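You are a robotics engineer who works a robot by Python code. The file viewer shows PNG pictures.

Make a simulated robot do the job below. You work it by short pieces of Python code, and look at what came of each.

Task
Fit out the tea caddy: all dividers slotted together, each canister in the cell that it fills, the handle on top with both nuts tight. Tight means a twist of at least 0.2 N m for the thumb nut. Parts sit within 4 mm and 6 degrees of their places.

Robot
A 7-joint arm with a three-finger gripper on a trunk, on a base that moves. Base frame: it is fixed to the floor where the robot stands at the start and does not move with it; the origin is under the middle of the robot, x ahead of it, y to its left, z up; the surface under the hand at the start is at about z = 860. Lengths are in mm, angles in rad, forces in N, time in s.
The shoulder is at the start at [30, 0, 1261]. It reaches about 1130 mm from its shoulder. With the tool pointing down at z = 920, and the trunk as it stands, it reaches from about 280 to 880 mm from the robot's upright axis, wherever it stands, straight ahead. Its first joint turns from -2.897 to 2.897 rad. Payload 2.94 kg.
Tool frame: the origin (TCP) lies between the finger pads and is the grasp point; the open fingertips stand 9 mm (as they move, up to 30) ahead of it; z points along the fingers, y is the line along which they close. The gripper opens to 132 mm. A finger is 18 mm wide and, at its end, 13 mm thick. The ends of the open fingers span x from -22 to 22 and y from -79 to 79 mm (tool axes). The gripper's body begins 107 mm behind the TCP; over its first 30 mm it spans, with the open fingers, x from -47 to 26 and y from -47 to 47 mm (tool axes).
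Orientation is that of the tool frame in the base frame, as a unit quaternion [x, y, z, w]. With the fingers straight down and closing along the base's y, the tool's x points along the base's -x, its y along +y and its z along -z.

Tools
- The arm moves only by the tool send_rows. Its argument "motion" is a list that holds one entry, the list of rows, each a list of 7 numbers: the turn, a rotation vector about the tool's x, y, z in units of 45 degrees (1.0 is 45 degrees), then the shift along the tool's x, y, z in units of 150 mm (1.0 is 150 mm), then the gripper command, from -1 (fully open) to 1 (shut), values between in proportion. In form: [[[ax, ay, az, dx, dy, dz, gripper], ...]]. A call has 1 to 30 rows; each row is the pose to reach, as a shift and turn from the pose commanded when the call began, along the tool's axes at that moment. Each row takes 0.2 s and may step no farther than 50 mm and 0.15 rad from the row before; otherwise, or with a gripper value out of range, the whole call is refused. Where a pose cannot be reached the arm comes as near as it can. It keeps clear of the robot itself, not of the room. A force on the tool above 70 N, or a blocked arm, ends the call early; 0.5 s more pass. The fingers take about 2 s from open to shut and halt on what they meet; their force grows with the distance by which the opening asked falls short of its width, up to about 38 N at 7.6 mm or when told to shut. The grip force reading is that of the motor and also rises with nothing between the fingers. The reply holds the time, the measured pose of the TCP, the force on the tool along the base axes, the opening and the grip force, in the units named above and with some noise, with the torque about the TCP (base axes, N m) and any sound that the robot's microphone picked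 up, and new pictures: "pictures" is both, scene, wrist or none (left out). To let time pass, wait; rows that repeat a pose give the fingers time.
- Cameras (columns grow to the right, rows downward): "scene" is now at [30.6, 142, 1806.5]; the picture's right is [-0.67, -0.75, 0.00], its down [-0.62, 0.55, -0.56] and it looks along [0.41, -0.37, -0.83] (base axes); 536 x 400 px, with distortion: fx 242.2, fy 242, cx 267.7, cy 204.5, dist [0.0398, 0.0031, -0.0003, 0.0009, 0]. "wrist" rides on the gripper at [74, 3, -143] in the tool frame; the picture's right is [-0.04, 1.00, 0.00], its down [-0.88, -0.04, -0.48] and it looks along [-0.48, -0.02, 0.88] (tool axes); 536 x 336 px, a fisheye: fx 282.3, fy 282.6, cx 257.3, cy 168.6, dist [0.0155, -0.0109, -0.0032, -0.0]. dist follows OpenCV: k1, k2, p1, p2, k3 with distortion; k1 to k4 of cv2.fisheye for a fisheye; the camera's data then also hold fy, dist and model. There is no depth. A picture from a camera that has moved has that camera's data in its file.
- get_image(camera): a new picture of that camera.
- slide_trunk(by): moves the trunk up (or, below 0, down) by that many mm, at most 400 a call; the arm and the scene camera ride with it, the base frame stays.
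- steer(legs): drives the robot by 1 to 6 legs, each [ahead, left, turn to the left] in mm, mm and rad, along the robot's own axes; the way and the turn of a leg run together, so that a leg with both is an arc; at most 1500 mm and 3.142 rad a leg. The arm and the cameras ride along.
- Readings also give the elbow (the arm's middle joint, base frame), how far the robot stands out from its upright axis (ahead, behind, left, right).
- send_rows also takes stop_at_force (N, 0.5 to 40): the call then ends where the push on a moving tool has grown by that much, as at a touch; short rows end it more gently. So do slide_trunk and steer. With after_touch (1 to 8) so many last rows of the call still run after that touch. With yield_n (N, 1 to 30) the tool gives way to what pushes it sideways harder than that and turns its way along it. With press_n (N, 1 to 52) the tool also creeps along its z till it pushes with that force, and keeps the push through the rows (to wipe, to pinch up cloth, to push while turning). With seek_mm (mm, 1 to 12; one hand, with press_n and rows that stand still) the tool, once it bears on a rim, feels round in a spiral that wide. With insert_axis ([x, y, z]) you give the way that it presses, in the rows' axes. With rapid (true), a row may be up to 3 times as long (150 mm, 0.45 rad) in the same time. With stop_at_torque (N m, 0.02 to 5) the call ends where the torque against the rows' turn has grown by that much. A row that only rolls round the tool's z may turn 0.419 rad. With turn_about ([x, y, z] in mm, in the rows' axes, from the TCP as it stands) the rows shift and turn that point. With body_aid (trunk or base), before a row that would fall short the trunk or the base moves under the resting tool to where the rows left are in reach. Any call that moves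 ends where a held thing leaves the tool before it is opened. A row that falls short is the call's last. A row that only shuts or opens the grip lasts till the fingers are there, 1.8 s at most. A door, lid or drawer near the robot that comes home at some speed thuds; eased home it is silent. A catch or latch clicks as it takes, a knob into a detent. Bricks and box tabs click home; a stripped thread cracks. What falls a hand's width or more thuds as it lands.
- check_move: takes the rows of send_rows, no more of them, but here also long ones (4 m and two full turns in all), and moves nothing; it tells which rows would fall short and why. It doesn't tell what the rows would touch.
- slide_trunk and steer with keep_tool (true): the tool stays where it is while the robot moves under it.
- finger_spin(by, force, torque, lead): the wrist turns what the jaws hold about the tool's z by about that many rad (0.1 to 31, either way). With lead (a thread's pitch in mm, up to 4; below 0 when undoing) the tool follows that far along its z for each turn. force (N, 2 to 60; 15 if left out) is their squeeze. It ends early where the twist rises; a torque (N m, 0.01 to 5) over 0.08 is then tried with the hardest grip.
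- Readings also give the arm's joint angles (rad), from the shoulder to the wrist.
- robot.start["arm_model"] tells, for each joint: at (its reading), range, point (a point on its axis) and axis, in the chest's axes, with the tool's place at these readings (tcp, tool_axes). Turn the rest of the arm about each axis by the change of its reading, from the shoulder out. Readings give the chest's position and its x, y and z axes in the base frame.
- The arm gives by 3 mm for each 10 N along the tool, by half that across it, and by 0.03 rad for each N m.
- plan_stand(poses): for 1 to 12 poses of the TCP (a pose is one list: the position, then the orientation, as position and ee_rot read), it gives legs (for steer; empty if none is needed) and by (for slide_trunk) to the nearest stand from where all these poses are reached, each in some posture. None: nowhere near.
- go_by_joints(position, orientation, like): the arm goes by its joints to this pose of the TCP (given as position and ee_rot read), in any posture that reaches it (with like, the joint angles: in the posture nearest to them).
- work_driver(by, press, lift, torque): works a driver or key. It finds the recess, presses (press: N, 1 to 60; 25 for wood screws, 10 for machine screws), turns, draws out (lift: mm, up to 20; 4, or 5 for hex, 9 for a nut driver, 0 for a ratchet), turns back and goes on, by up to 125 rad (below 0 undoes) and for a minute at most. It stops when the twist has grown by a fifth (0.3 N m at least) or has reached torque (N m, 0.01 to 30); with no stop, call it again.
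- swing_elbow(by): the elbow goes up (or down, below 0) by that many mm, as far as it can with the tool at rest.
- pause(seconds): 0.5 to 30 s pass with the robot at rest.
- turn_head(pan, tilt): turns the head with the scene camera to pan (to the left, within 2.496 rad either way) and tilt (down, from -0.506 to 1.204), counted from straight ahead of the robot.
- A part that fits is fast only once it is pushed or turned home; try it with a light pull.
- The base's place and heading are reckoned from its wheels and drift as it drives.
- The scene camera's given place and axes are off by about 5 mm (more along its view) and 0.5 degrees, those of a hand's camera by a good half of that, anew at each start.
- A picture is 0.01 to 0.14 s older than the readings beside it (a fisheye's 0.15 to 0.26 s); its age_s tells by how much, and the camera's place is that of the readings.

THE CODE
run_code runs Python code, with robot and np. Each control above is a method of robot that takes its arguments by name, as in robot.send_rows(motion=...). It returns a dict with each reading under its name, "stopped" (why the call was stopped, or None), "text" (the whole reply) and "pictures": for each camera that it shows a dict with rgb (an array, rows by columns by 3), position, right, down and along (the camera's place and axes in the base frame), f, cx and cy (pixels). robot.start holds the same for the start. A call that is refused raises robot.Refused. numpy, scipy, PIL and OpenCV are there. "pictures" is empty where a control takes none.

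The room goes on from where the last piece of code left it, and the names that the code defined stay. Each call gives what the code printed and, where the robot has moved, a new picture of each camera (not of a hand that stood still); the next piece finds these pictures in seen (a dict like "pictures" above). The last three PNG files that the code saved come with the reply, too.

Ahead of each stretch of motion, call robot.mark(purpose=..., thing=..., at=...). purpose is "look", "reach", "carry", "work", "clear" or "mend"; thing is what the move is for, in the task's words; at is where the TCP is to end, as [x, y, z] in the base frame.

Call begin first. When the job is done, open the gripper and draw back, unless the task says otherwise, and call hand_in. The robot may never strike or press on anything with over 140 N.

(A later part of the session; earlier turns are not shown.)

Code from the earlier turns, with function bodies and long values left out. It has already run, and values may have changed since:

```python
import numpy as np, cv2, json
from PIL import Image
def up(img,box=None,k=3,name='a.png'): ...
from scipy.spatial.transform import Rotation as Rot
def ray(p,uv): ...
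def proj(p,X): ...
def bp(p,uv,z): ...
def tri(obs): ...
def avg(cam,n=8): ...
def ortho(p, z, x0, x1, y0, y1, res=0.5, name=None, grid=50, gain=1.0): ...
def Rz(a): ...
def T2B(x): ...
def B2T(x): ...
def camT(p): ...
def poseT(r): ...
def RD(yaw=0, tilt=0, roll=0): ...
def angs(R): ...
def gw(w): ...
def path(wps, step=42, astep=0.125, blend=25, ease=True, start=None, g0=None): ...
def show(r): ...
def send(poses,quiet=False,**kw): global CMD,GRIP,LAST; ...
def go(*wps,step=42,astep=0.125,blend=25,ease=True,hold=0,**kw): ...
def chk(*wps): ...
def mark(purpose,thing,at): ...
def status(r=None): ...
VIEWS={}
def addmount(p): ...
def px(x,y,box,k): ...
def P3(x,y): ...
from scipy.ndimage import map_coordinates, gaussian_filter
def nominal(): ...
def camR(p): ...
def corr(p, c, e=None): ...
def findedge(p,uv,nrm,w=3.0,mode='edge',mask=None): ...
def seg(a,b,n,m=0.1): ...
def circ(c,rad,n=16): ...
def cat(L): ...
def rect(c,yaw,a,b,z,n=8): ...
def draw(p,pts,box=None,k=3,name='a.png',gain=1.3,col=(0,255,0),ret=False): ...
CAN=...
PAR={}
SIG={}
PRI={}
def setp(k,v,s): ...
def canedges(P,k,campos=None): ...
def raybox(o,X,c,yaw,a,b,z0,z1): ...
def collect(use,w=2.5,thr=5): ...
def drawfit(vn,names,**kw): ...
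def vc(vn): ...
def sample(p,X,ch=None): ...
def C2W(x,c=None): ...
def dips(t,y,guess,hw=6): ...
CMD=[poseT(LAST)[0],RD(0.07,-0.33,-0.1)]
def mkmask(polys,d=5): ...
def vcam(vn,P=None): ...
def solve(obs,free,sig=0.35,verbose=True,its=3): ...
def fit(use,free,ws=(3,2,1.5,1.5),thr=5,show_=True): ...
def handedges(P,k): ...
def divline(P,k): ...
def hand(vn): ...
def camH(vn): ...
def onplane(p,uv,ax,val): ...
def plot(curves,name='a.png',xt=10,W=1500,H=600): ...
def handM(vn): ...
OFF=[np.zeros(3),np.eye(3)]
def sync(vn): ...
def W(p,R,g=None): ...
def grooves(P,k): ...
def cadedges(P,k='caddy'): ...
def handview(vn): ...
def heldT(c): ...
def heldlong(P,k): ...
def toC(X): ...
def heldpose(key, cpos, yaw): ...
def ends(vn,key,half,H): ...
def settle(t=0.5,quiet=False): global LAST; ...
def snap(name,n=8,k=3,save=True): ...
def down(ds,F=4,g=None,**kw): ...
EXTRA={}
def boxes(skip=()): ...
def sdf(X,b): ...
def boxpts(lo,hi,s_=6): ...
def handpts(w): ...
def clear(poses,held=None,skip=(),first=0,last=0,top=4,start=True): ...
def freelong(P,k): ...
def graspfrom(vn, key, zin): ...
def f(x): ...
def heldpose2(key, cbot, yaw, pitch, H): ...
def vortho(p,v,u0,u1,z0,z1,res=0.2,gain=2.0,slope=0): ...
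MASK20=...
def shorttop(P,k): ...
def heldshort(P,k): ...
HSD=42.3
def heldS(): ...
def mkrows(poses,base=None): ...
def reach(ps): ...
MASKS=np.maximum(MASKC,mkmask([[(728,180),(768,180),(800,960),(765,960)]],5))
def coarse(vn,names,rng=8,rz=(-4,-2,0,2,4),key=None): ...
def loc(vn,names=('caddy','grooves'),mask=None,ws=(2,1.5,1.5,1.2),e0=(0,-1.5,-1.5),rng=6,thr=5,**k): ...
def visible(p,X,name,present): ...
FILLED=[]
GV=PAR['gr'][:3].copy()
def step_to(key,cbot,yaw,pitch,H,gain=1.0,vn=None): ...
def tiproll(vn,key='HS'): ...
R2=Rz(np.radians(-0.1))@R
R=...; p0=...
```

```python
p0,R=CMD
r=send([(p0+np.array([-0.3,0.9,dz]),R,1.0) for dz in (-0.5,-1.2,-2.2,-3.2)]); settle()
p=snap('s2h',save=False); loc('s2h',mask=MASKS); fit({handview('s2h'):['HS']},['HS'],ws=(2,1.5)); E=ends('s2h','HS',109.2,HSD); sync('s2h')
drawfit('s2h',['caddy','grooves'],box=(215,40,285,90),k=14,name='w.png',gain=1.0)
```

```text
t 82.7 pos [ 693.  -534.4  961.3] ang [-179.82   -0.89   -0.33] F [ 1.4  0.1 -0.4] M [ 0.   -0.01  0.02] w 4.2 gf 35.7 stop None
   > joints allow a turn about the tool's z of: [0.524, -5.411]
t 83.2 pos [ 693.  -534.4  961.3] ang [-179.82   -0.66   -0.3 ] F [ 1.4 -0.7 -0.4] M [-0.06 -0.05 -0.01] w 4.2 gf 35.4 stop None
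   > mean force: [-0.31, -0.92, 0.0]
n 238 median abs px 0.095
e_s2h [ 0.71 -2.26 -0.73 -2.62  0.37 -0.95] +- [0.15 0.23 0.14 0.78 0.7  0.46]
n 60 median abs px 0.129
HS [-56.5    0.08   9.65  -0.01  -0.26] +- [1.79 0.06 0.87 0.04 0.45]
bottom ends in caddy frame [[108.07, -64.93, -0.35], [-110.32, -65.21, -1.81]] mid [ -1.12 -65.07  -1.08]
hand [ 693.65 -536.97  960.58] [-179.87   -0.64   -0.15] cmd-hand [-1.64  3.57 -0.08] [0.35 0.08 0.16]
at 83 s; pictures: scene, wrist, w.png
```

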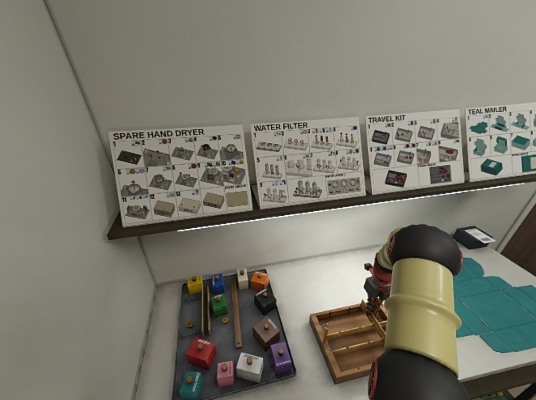

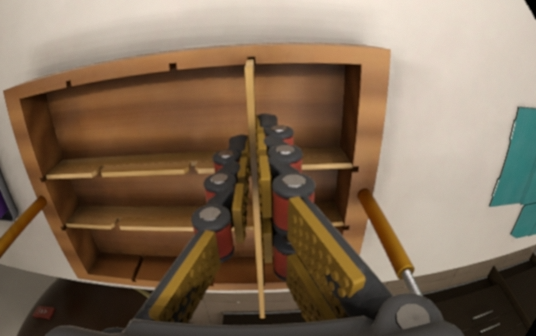

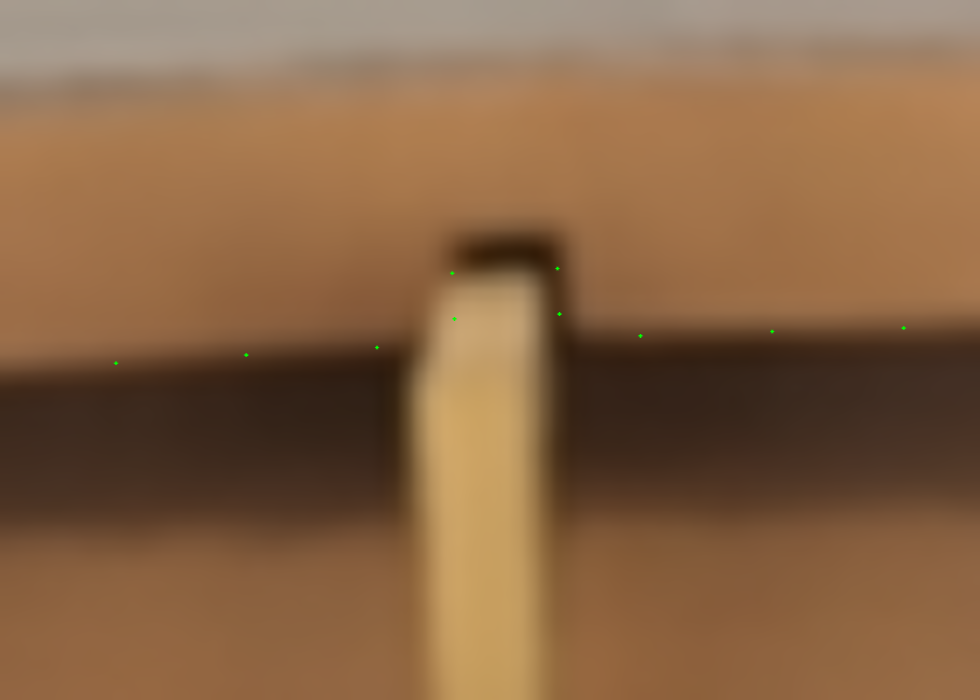

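```python
PAR['HS'][:]=[-55.04,0.07,9.25,0.02,-0.48]
p0,R=CMD
R2=R@Rot.from_euler('y',-np.radians(0.4)).as_matrix(); print(angs(R2))
r=send([(p0+np.array([-0.2,-0.35,-d]),R2,1.0) for d in np.cumsum([2,2,3,3,4,4,4,4,4,3,2,2,2,2])],stop_at_force=8)
p=snap('s2i'); loc('s2i',mask=MASKS); PRI['HS'][:]=PAR['HS']; SIG['HS'][:]=[1,1,.5,1,1]; fit({handview('s2i'):['HS']},['HS'],ws=(2,1.5)); E=ends('s2i','HS',109.2,HSD); sync('s2i')
```

```text
[-179.71613541   -0.15505196   -0.50297538]
t 85.7 pos [ 693.9 -534.6  936.5] ang [-179.82    0.26   -0.32] F [ 1.8 -0.   0.8] M [-0.03  0.03  0.06] w 4.2 gf 35.7 stop stopped in row 10: the force on the tool changed by as much as was asked; the commanded pose now lies on the row's line, as far along as the tool got
   > joints allow a turn about the tool's z of: [0.524, -5.411]
   > stopped in row 10: the force on the tool changed by as much as was asked; the commanded pose now lies on the row's line, as far along as the tool got
n 225 median abs px 0.102
e_s2i [ 2.1  -3.38 -0.9  -0.44  3.06 -2.65] +- [0.12 0.19 0.13 0.69 0.68 0.44]
n 56 median abs px 0.343
HS [-55.03  -0.02   9.1    0.14  -1.14] +- [1.   0.06 0.5  0.05 0.93]
bottom ends in caddy frame [[109.87, -65.95, -27.24], [-108.44, -65.33, -21.21]] mid [  0.72 -65.64 -24.22]
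hand [ 695.65 -537.86  935.82] [-179.97    0.44   -0.29] cmd-hand [-1.7   3.25  0.68] [ 0.03 -0.18  0.15]
at 86 s; pictures: scene, wrist, w.png
```

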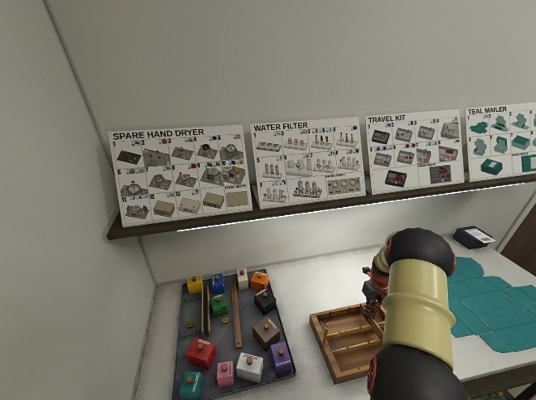

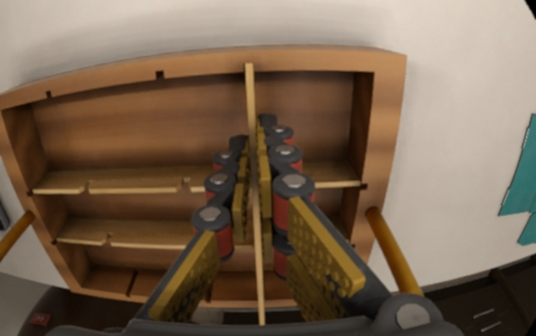

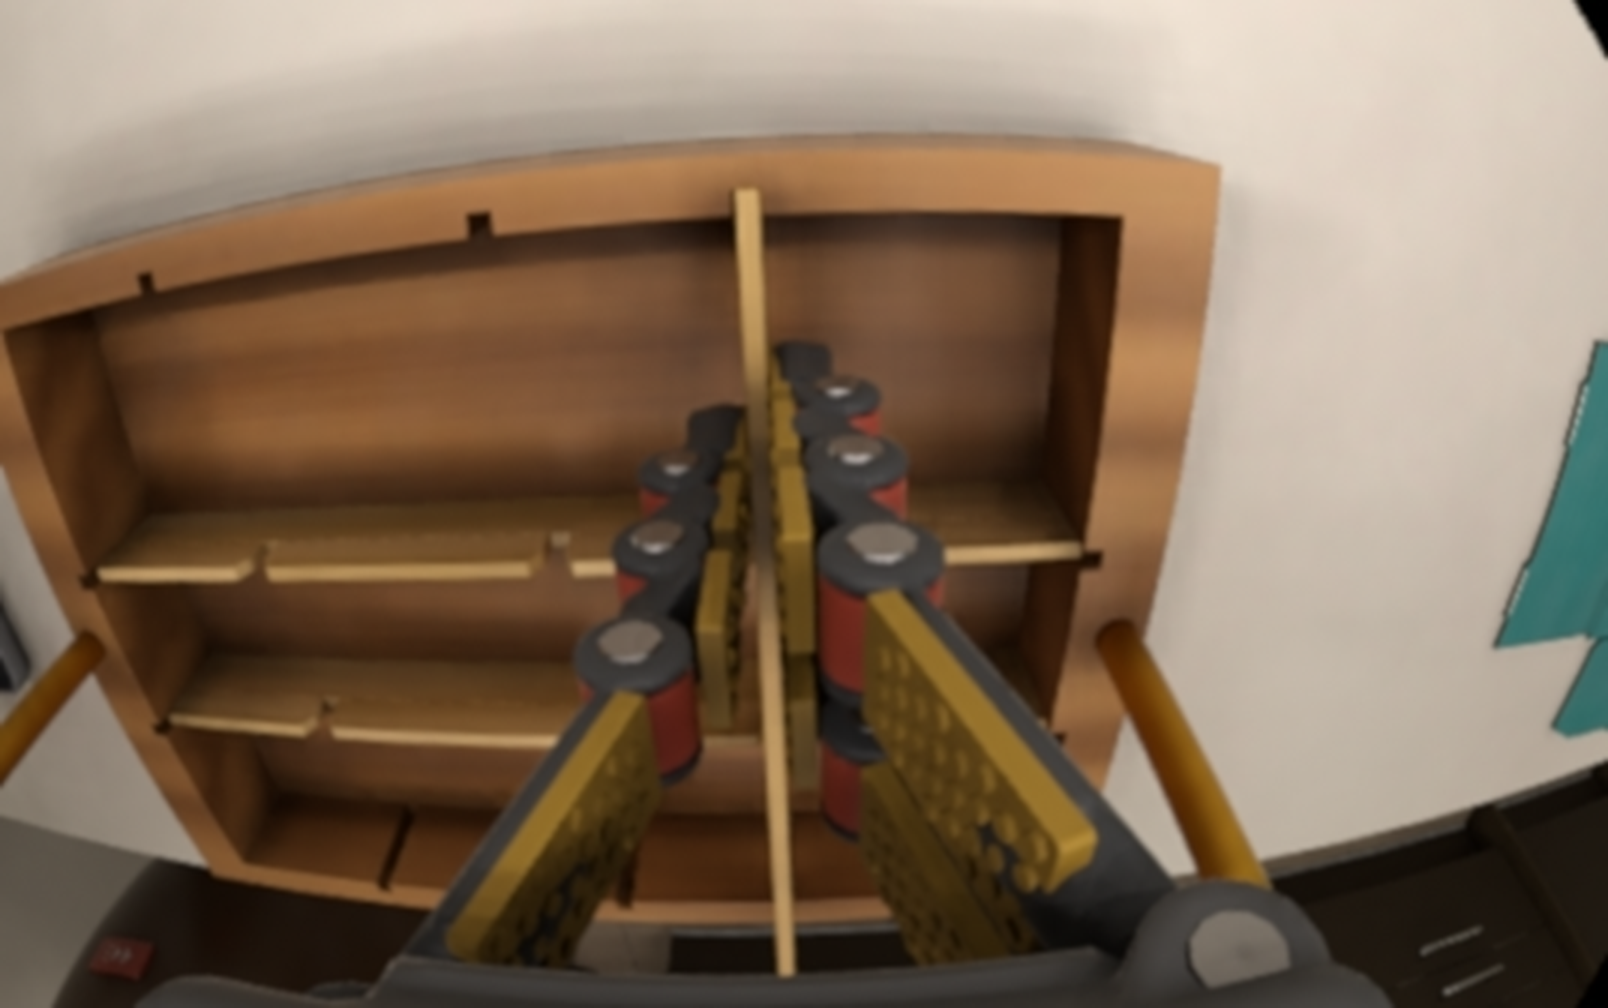

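```python
S4=camT(avg('scene',24))
up(S4['rgb'],(335,290,405,370),14,'s.png')
# near top edge of the divider in the hand picture, before and now
def vprof(vn,col,r0,r1):
    t=np.arange(r0,r1,0.05); y=map_coordinates(VIEWS[vn]['f32'][...,1],[t,np.full_like(t,col)],order=3); return t,y
plot([vprof(v,248.6,55,75) for v in('s2b','s2e','s2h','s2i')],xt=1,name='a.png')
ch=camH('s2i')
for th in(0,2,3,4,5,6,8):
    R=Rot.from_euler('y',-np.radians(th)).as_matrix(); pv=np.array([0,0,19.]); X=pv+(np.array([[54.2,0,9.25],[-164.2,0,7.4]])-pv)@R.T
    print(th,proj(ch,X).round(2).tolist())
draw(VIEWS['s2i'],None,box=(200,220,320,336),k=8,name='b.png',gain=1.3)
```

```text
0 [[248.07, 65.35], [262.05, 318.99]]
2 [[248.15, 64.32], [262.12, 323.79]]
3 [[248.19, 63.86], [262.15, 326.19]]
4 [[248.23, 63.43], [262.17, 328.59]]
5 [[248.28, 63.04], [262.2, 330.99]]
6 [[248.32, 62.69], [262.22, 333.38]]
8 [[248.41, 62.08], [262.27, 338.17]]
at 86 s; pictures: s.png, a.png, b.png
```

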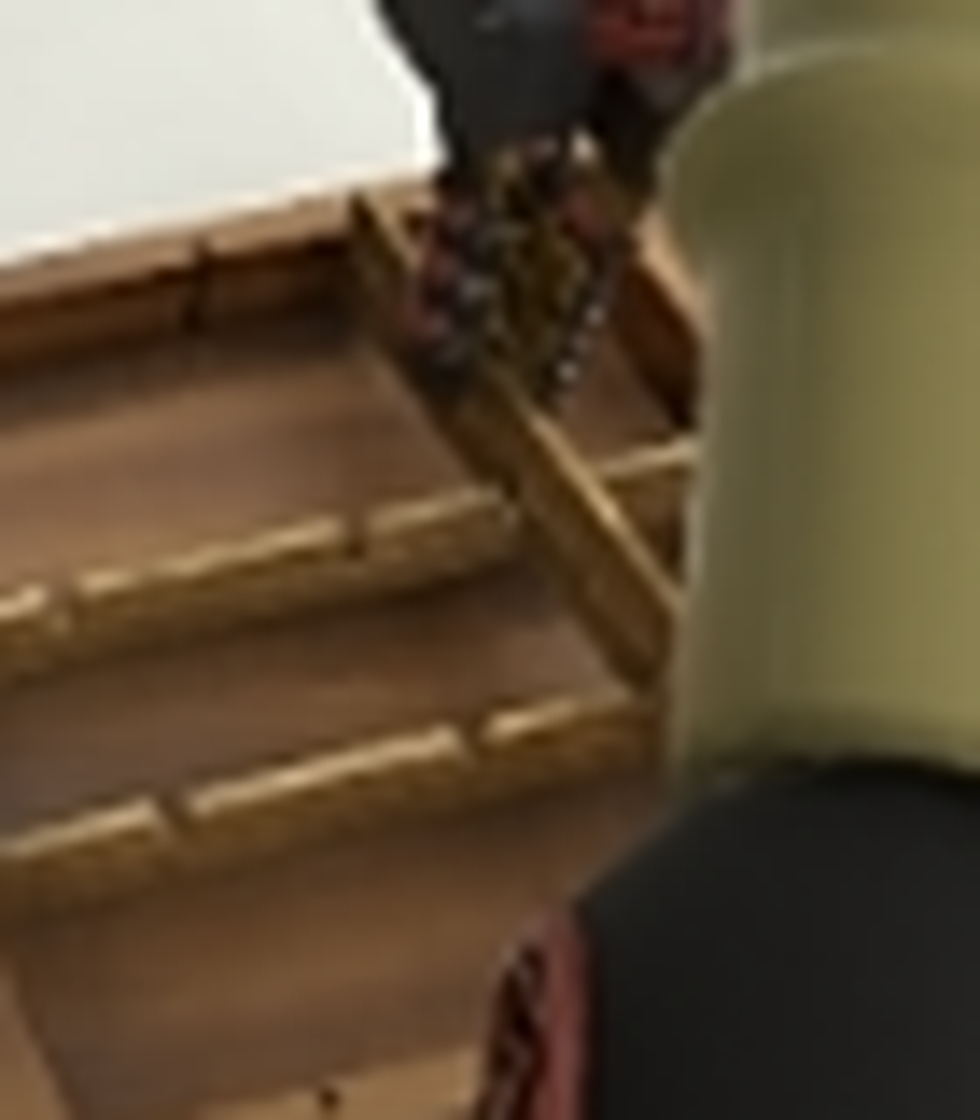

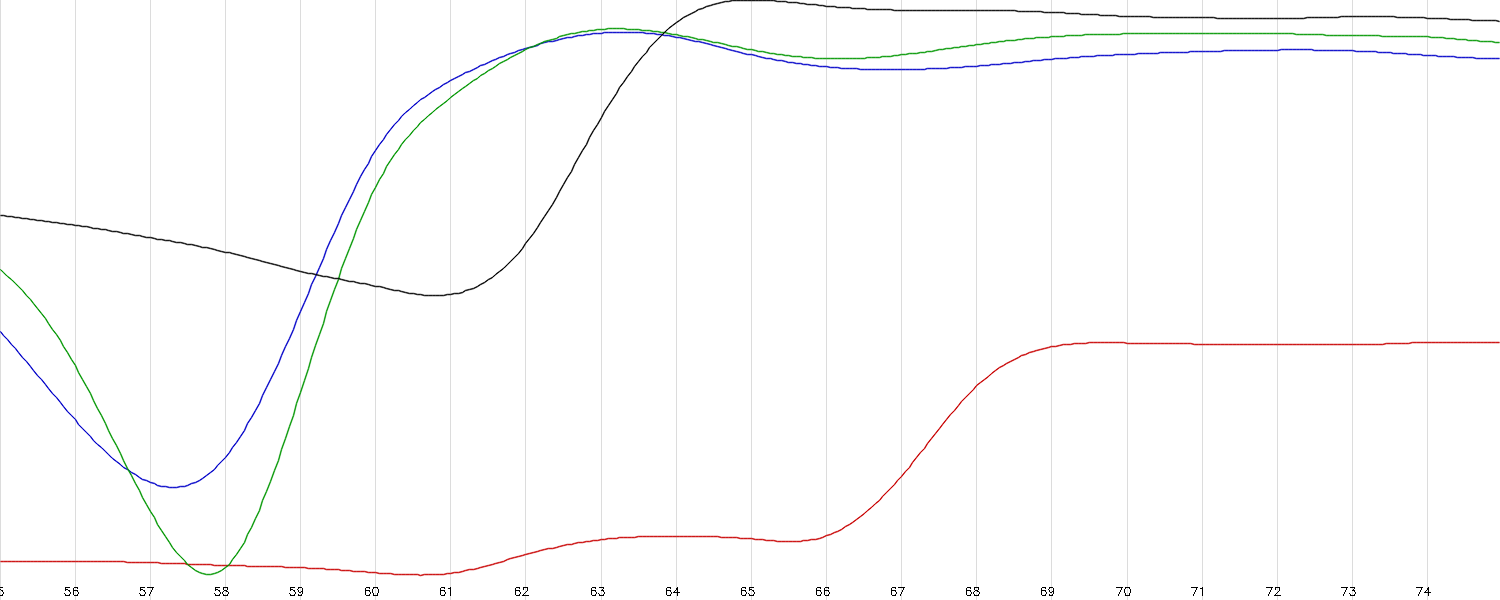

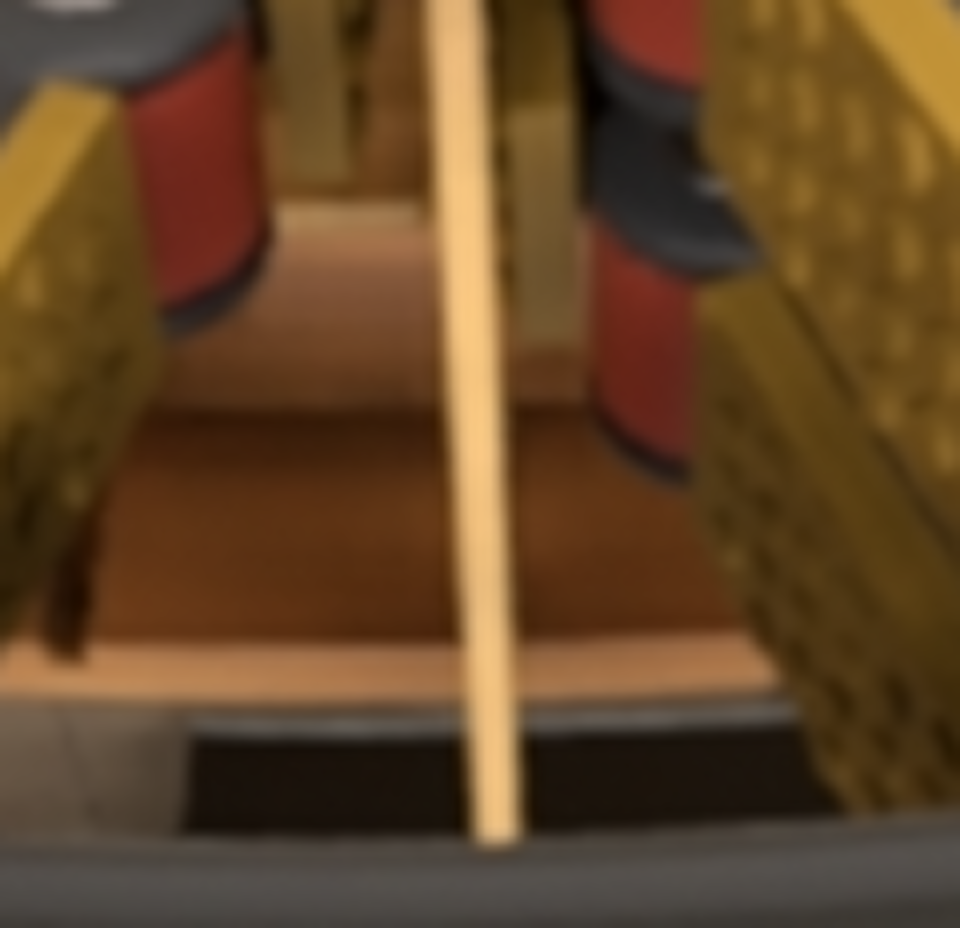

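```python
VIEWS['S4']=S4
def pS(x,y): return px(x,y,(335,290),14)
# register the head camera on known caddy points
known=[(C2W([107.6,-12,0])[0],pS(203,252)),(C2W([23.75,-12.6,-6])[0],pS(352,520)),(C2W([-35.7,-12.8,-6])[0],pS(470,722)),(C2W([-35.7,76.6,-6])[0],pS(172,800)),(C2W([23.75,76.8,-6])[0],pS(58,590)),(C2W([-107.6,77.3,0])[0],pS(328,1098))]
d=np.mean([u-proj(S4,X)[0] for X,u in known],0); print(d,[(u-proj(S4,X)[0]-d).round(2) for X,u in known])
S4c=dict(S4); S4c['cx']+=d[0]; S4c['cy']+=d[1]
vv=C2W([0,-65.5,0])[0][1]
for nm,xy in[('top near',(360,196)),('top',(500,372)),('top',(590,490)),('top',(680,603)),('bottom',(370,335)),('bottom',(480,470)),('bottom',(560,590)),('bottom',(630,685))]:
    print(nm,toC(onplane(S4c,pS(*xy),1,vv+(2 if nm=='bottom' else 0))).round(1))
def vo(p,v,u0,u1,z0,z1,res=0.2,gain=2): return vortho(p,v,u0,u1,z0,z1,res,gain)
Image.fromarray(vo(S4c,vv+2,520,770,860,970)).save('a.png')
```

```text
[ 0.09560056 -1.58153075] [array([0.25, 0.36]), array([0.09, 0.03]), array([-0.35, -0.57]), array([ 0.02, -0.34]), array([-0.29,  0.22]), array([0.27, 0.29])]
top near [[109.1 -65.6   6.2]]
top [[ 41.3 -65.5  19.1]]
top [[  1.6 -65.5  25.1]]
top [[-34.6 -65.5  32. ]]
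bottom [[ 87.6 -63.6 -31. ]]
bottom [[ 35.  -63.5 -17.7]]
bottom [[ -2.3 -63.5 -15.5]]
bottom [[-31.8 -63.5 -10.8]]
at 86 s; pictures: a.png
```

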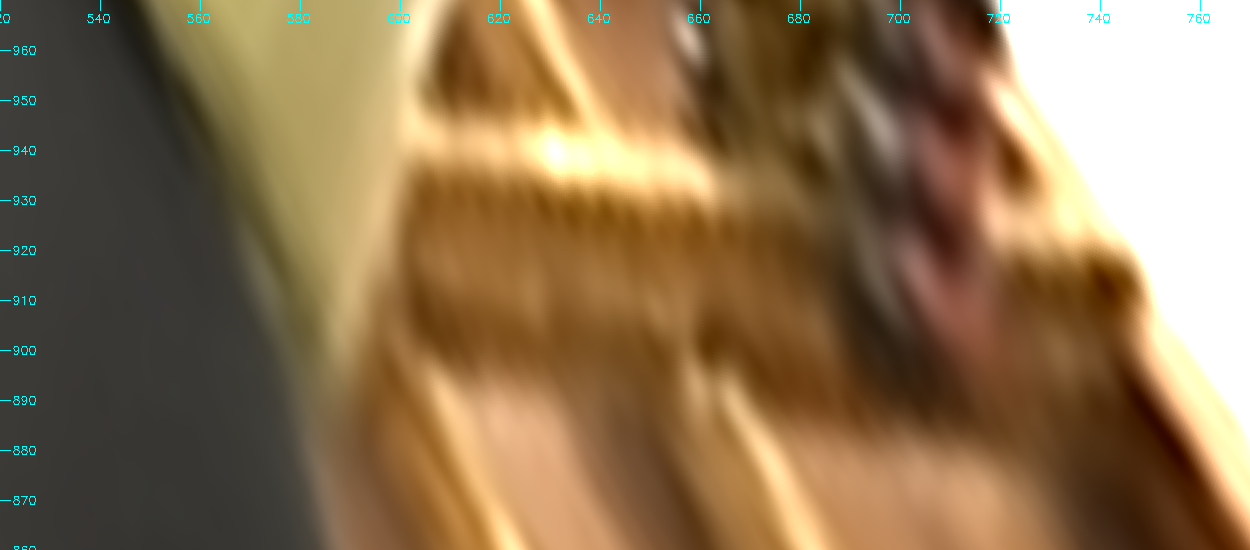

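```python
HSD=44.0
pv=np.array([0,0,26.]); o0=np.array([-56.05,0.05,9.58])
def rowof(th):
    R=Rot.from_euler('y',-np.radians(th)).as_matrix(); return proj(ch,pv+R@(o0+[109.2,0,0]-pv))[0][1]
print([(t,round(rowof(t),2)) for t in(0,6,7,8,9)])
th=7.7; Rp=Rot.from_euler('y',-np.radians(th)).as_matrix()
PAR['HS'][:]=np.r_[pv+Rp@(o0-pv),0.08,-th]; print(PAR['HS'])
E=ends('s2i','HS',109.2,HSD); sync('s2i')
zf=E[1,2]; ph0=np.degrees(np.arcsin((E[1,2]-E[0,2])/218.4)); print(ph0)
ps=[]
for ph in(ph0*0.8,ph0*0.55,ph0*0.3,ph0*0.1,0):
    s_=np.sin(np.radians(ph)); dn=-zf+218.4*s_; unb=109.7-dn*np.tan(np.radians(ph)); um=unb-109.2*np.cos(np.radians(ph))
    ps.append(W(*heldpose2('HS',[um,-65.55,zf-109.2*s_],-180,-ph,HSD),1.0)); print(round(um,2),ps[-1][0].round(1),angs(ps[-1][1]).round(2))
mark('mend','first short divider',ps[-1][0])
r=send(ps); settle()
p=snap('s2j'); loc('s2j',mask=MASKS); E=ends('s2j','HS',109.2,HSD); sync('s2j')
plot([vprof(v,248.6,55,75) for v in('s2b','s2i','s2j')],xt=1,name='a.png')
S5=camT(avg('scene',24)); S5['cx']+=d[0]; S5['cy']+=d[1]
Image.fromarray(vo(S5,vv+2,520,770,860,970)).save('b.png')
```

```text
[(0, np.float64(67.26)), (6, np.float64(63.26)), (7, np.float64(62.72)), (8, np.float64(62.22)), (9, np.float64(61.76))]
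[-53.34455518   0.05         2.21813017   0.08        -7.7       ]
bottom ends in caddy frame [[105.49, -65.87, -34.09], [-110.71, -65.59, -3.16]] mid [ -2.61 -65.73 -18.63]
hand [ 695.65 -537.86  935.82] [-179.97    0.44   -0.29] cmd-hand [-1.7   3.25  0.68] [ 0.03 -0.18  0.15]
8.140072126949644
-1.98 [ 693.3 -534.1  941.3] [-179.71   -1.36   -0.02]
-0.75 [ 692.8 -534.1  947.2] [-179.71   -3.4    -0.02]
0.07 [ 691.8 -534.1  953. ] [-179.71   -5.43   -0.02]
0.42 [ 690.7 -534.1  957.6] [-179.71   -7.06   -0.02]
0.5 [ 690.  -534.1  959.9] [-179.71   -7.88   -0.01]
t 87.0 pos [ 688.3 -534.1  960.9] ang [-179.72   -8.43    0.15] F [4.9 0.1 0.6] M [-0.   -0.07  0.03] w 4.2 gf 35.6 stop None
   > joints allow a turn about the tool's z of: [0.698, -5.236]
t 87.5 pos [ 688.3 -534.1  960.9] ang [-179.73   -8.42    0.03] F [ 5.7 -1.   0.7] M [-0.02 -0.12  0.01] w 4.2 gf 35.3 stop None
   > mean force: [5.09, -1.09, 1.08]
n 274 median abs px 0.105
e_s2j [ 1.77 -2.69 -1.53 -2.15  3.88 -1.89] +- [0.16 0.22 0.14 0.77 0.73 0.37]
bottom ends in caddy frame [[107.94, -65.34, -2.37], [-110.45, -65.42, -4.27]] mid [ -1.25 -65.38  -3.32]
hand [ 689.51 -537.01  959.56] [-179.82   -8.2     0.15] cmd-hand [0.52 2.93 0.38] [0.17 0.32 0.13]
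at 88 s; pictures: scene, wrist, w.png, a.png, b.png
```

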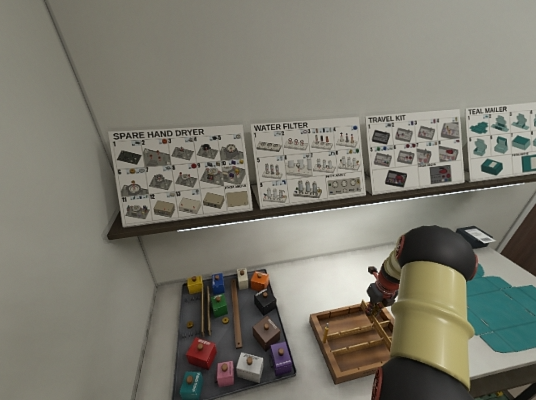

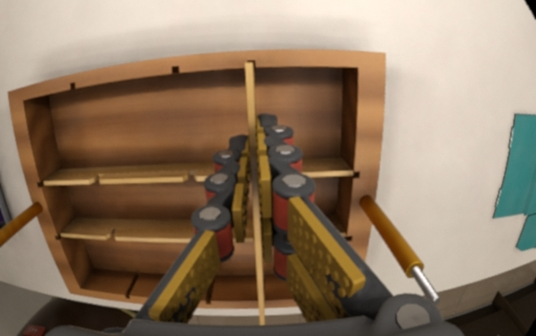

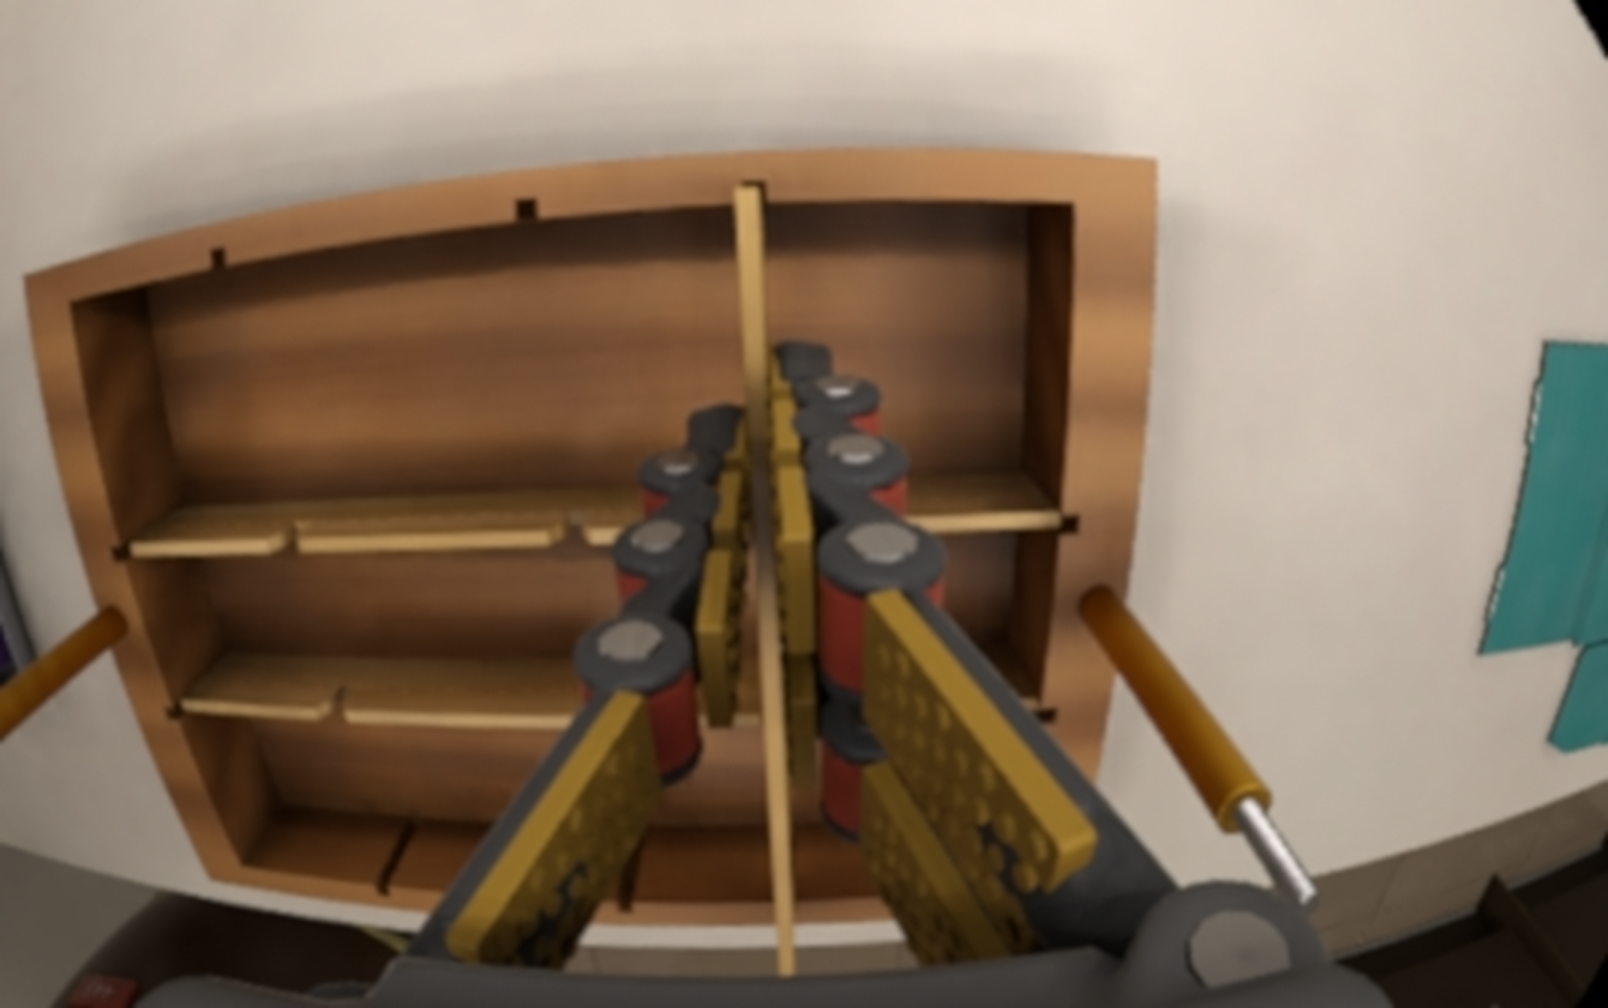

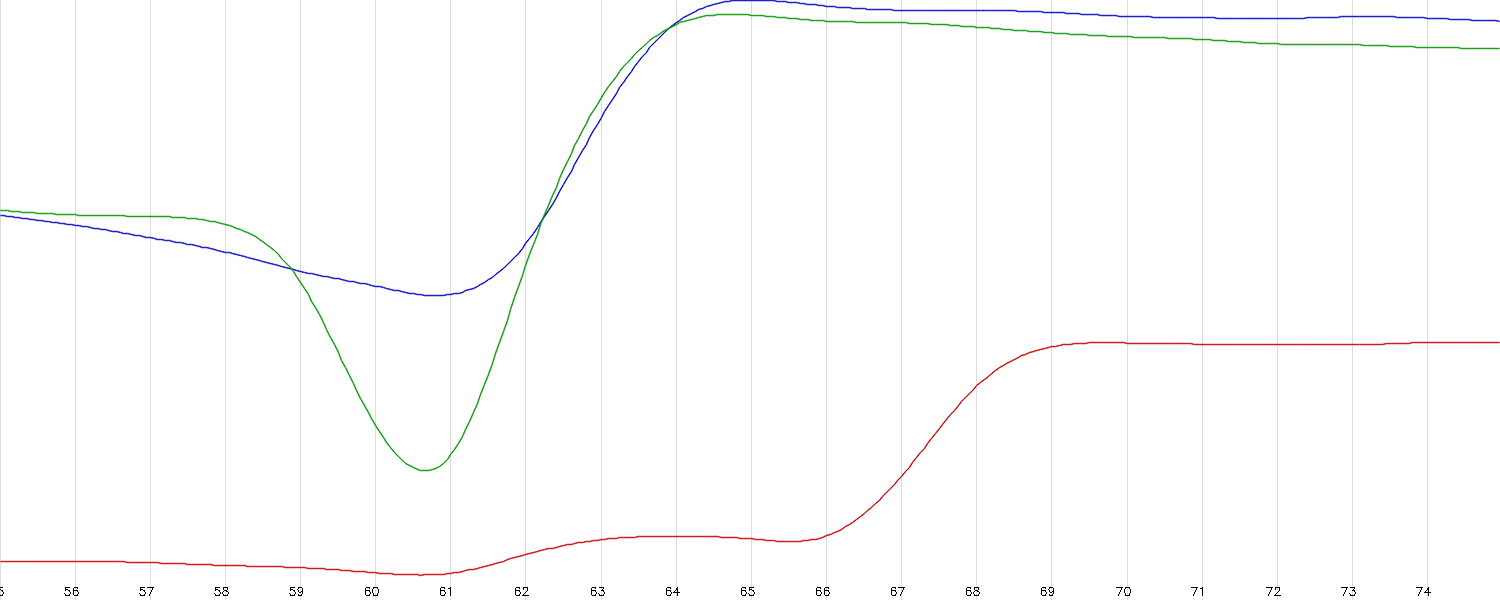

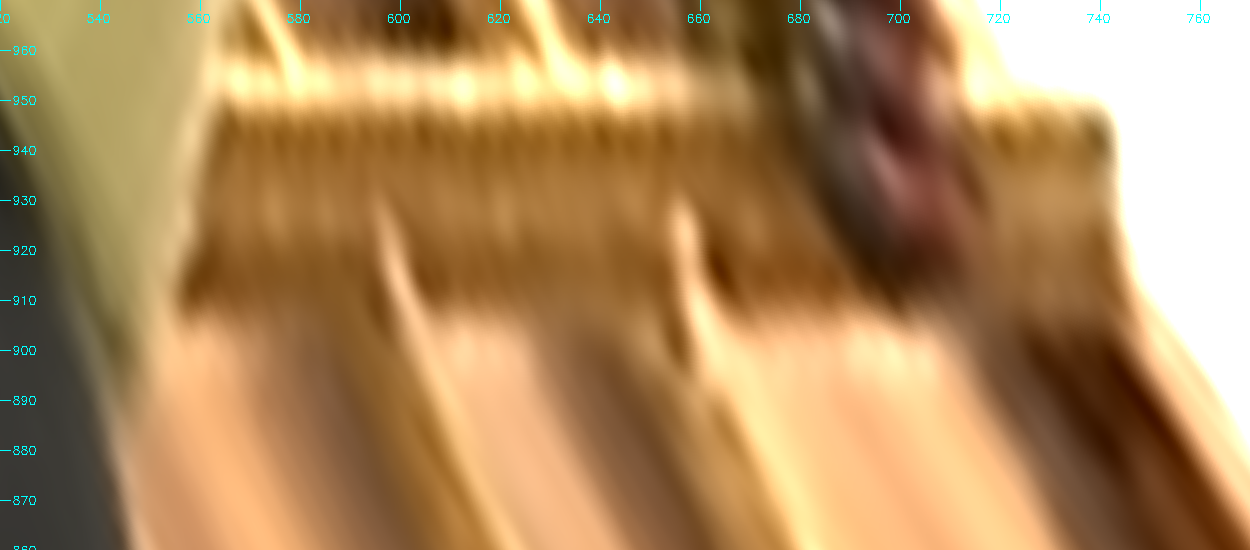

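```python
p0,R=CMD
mark('carry','first short divider',p0+[2.3,0,-36])
r=send([(p0+np.array([2.3,-0.1,dz]),R,1.0) for dz in (-0.3,-2,-4.5)]); settle()
p=snap('s2k',save=False); loc('s2k',mask=MASKS); E=ends('s2k','HS',109.2,HSD); sync('s2k')
def nearrow(vn,r0=55,r1=75):
    t,y=vprof(vn,248.6,r0,r1); g=np.gradient(gaussian_filter(y,6)); return round(t[np.argmax(g)],2)
print([nearrow(v) for v in('s2b','s2i','s2j','s2k')])
```

```text
t 88.4 pos [ 690.1 -533.2  955.5] ang [-179.61   -8.08    0.08] F [-1.  -0.1 -0.8] M [-0.    0.01 -0.02] w 4.2 gf 35.7 stop None
   > joints allow a turn about the tool's z of: [0.698, -5.236]
t 88.9 pos [ 690.2 -533.2  955.9] ang [-179.72   -8.21    0.17] F [-0.8  0.  -0.1] M [-0.01 -0.01 -0.02] w 4.2 gf 35.7 stop None
   > mean force: [-0.25, -0.22, 0.18]
n 276 median abs px 0.087
e_s2k [ 0.97 -4.06 -1.34  0.44  1.84 -2.59] +- [0.15 0.21 0.13 0.73 0.7  0.36]
bottom ends in caddy frame [[109.2, -65.42, -7.37], [-109.19, -65.31, -8.89]] mid [  0.01 -65.37  -8.13]
hand [ 690.86 -537.05  954.66] [-179.87   -8.1     0.14] cmd-hand [1.47 2.87 0.78] [0.16 0.23 0.18]
[np.float64(67.35), np.float64(62.7), np.float64(61.85), np.float64(62.4)]
at 89 s; pictures: scene, wrist
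```

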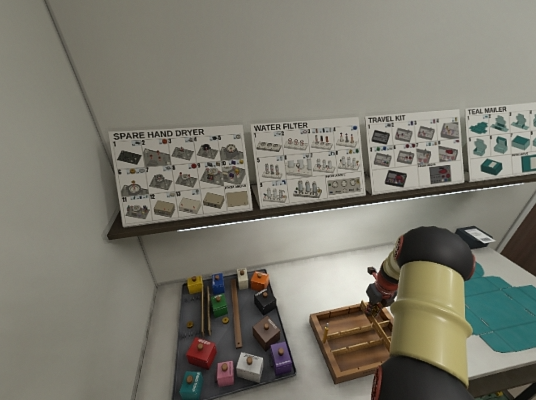

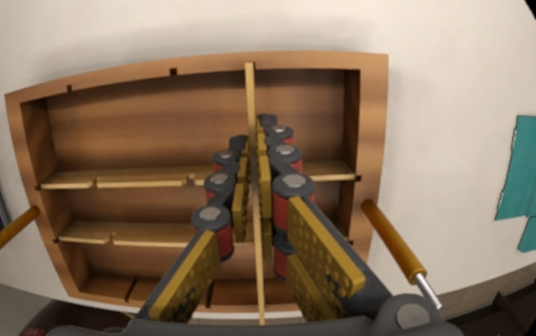

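```python
p0,R=CMD
r=send([(p0+np.array([0.3,-0.1,-d]),R,1.0) for d in (2,5,8,11,13)])
M=B2T(r['ft_torque'])
if abs(M[1])<0.15:
    r=down([3,3,3,3,2,2,2,2,2],10)
p=snap('s2l'); loc('s2l',mask=MASKS); E=ends('s2l','HS',109.2,HSD); sync('s2l'); print(nearrow('s2l'))
```

```text
t 90.4 pos [ 690.3 -534.7  942.8] ang [-179.73   -8.08    0.07] F [-0.1 -0.2 -0.4] M [-0.02 -0.05  0.02] w 4.2 gf 35.8 stop None
   > joints allow a turn about the tool's z of: [0.698, -5.236]
t 92.4 pos [ 691.3 -534.3  924.2] ang [-179.83   -7.98    0.19] F [-0.8 -0.5  5.7] M [ 0.03  0.2  -0.01] w 4.2 gf 35.5 stop None
   > joints allow a turn about the tool's z of: [0.698, -5.236]
n 196 median abs px 0.095
e_s2l [ 0.43 -3.37 -1.83  0.31 -0.09 -1.63] +- [0.2  0.24 0.12 0.98 1.17 0.38]
bottom ends in caddy frame [[110.0, -65.96, -39.78], [-108.4, -65.62, -40.86]] mid [  0.8  -65.79 -40.32]
hand [ 691.76 -537.51  922.36] [-179.93   -7.98    0.17] cmd-hand [ 0.87  3.23 -1.92] [0.18 0.11 0.24]
62.3
at 92 s; pictures: scene, wrist, w.png
```

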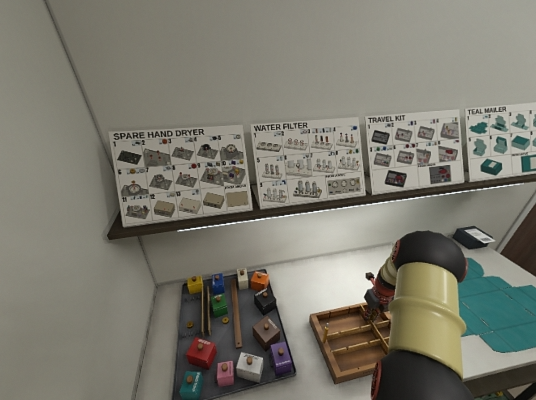

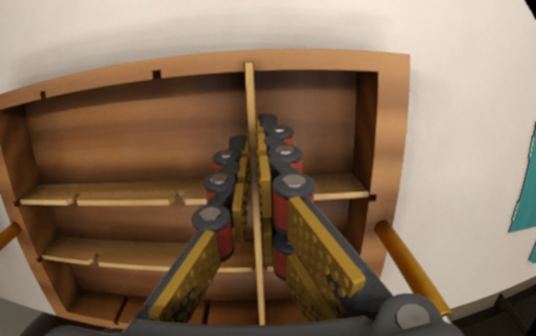

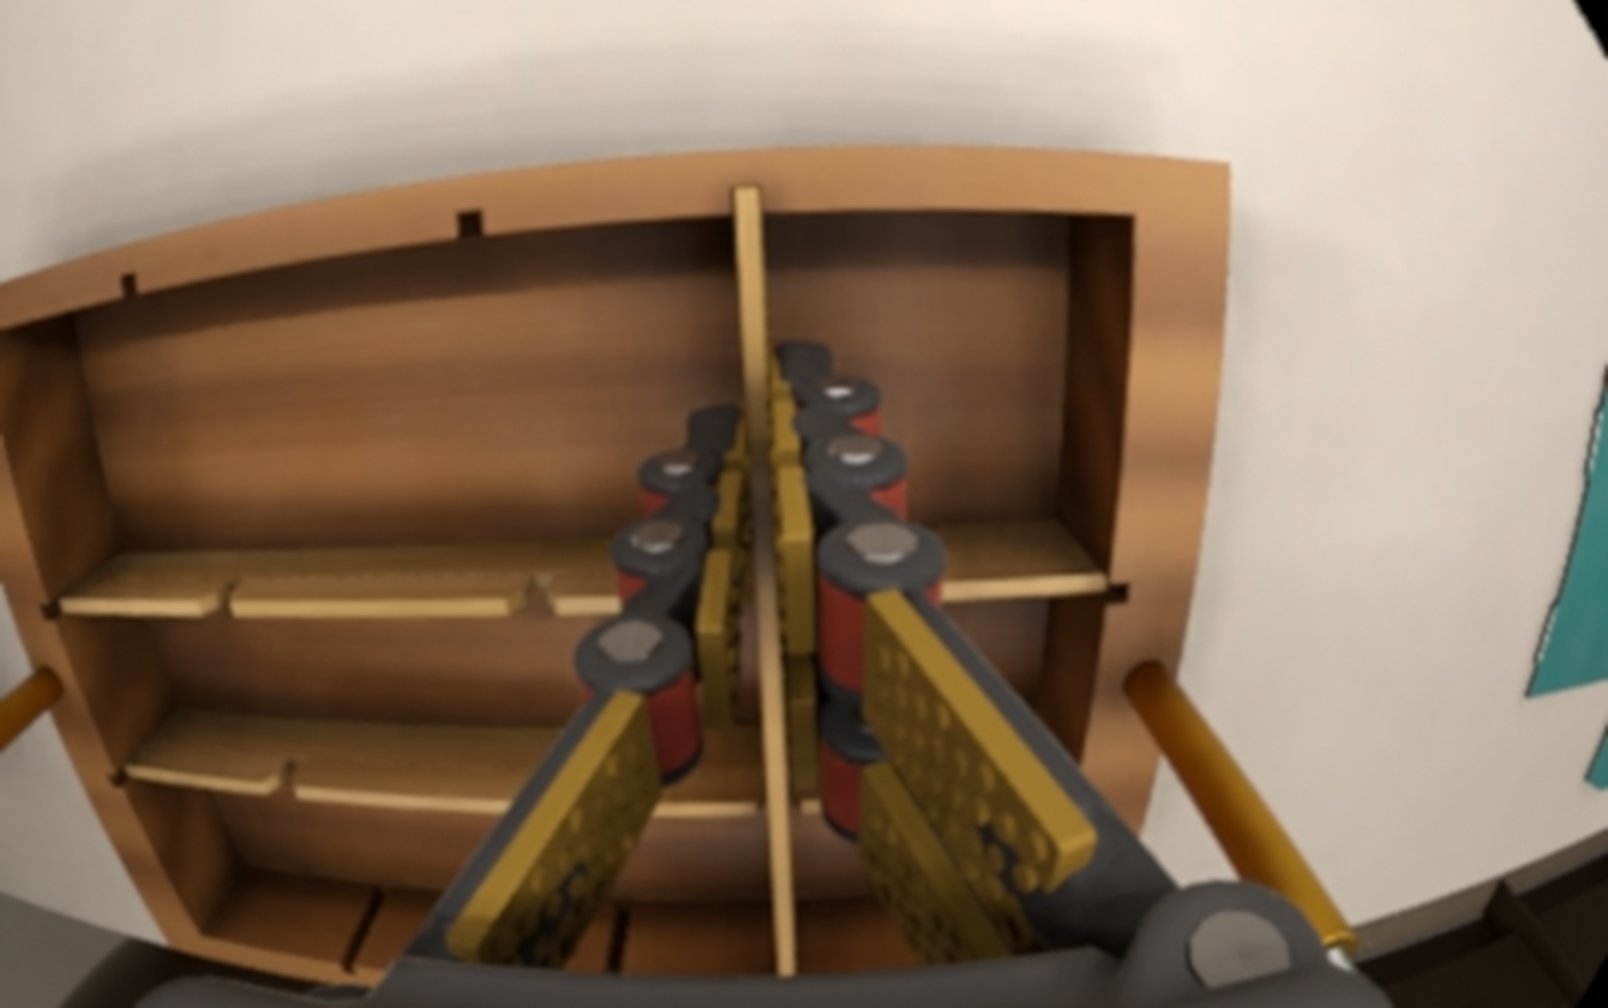

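```python
HSD=43.5; FILLED.append(-65.2)
EXTRA['P2']=(PAR['caddy'][0],PAR['caddy'][1]-65.3,0,218,4,870,913)
mark('clear','first short divider',CMD[0]+[0,0,60])
r=send([(CMD[0]+[0,0,2],CMD[1],gw(22))])
OFF[0]=np.array([-3.0,0.0,1.8]); OFF[1]=Rot.from_rotvec(np.radians([0.2,0.1,0.2])).as_matrix()
ps=path([(CMD[0]+[0,0,65],CMD[1],gw(22)),W([735,-440,1020],RD(-150,-4)),W([750,-310,1025],RD(-115)),W([795,60,1005],RD(-15)),W([830,130,985],RD(0),gw(20)),W([830,130,960],RD(0))],blend=30,step=44,astep=0.135)
d=clear(ps,first=1)
if d>8 and reach(ps):
    mark('reach','second short divider',[830,130,915])
    r=send(ps); settle(); p=snap('s1a',save=False)
    TRAY=list(CAN)+['handle']
    loc('s1a',TRAY+['S0','S1'],mask=MASK20,e0=(0.5,0.5,-2.5),thr=3); sync('s1a')
    fit({'s1a':['S1']},['S1'],ws=(1.5,1.2),thr=3)
    drawfit('s1a',TRAY+['S0','S1'],name='w.png',gain=1.8)
```

```text
t 93.3 pos [ 691.9 -533.7  922.9] ang [-179.85   -8.52   -0.1 ] F [ 0.6 -0.7  0.2] M [-0.01 -0.   -0.01] w 22.1 gf 0.1 stop None
   > joints allow a turn about the tool's z of: [0.698, -5.236]
rows 27 closest: [((11.9, 1), ('hand', 'P2')), ((25.4, 1), ('hand', 'D1')), ((25.6, 26), ('hand', 'S0')), ((26.8, 26), ('hand', 'S1'))]
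every row is in reach
t 100.3 pos [825.4 129.6 961.9] ang [-0.05  0.47 -0.06] F [ 1.  -0.3 -0.7] M [0.   0.   0.01] w 19.9 gf 0.2 stop None
   > joints allow a turn about the tool's z of: [2.618, -3.316]
t 100.8 pos [825.4 129.6 961.9] ang [-0.05  0.47 -0.06] F [-0.3  0.1 -0.5] M [ 0.   -0.02 -0.04] w 19.9 gf 0.0 stop None
   > mean force: [-0.43, 0.52, -0.01]
n 288 median abs px 0.273
e_s1a [ 1.57  1.99 -1.25 -2.85  1.47 -0.52] +- [0.19 0.17 0.22 0.76 0.82 0.43]
hand [826.75 131.15 960.56] [-0.08  0.38 -0.23] cmd-hand [ 0.25 -1.15  1.24] [0.43 0.48 0.28]
n 68 median abs px 0.378
S1 [895.18 130.19   0.  ] +- [0.15 0.07 0.06]
at 101 s; pictures: scene, wrist, w.png
```

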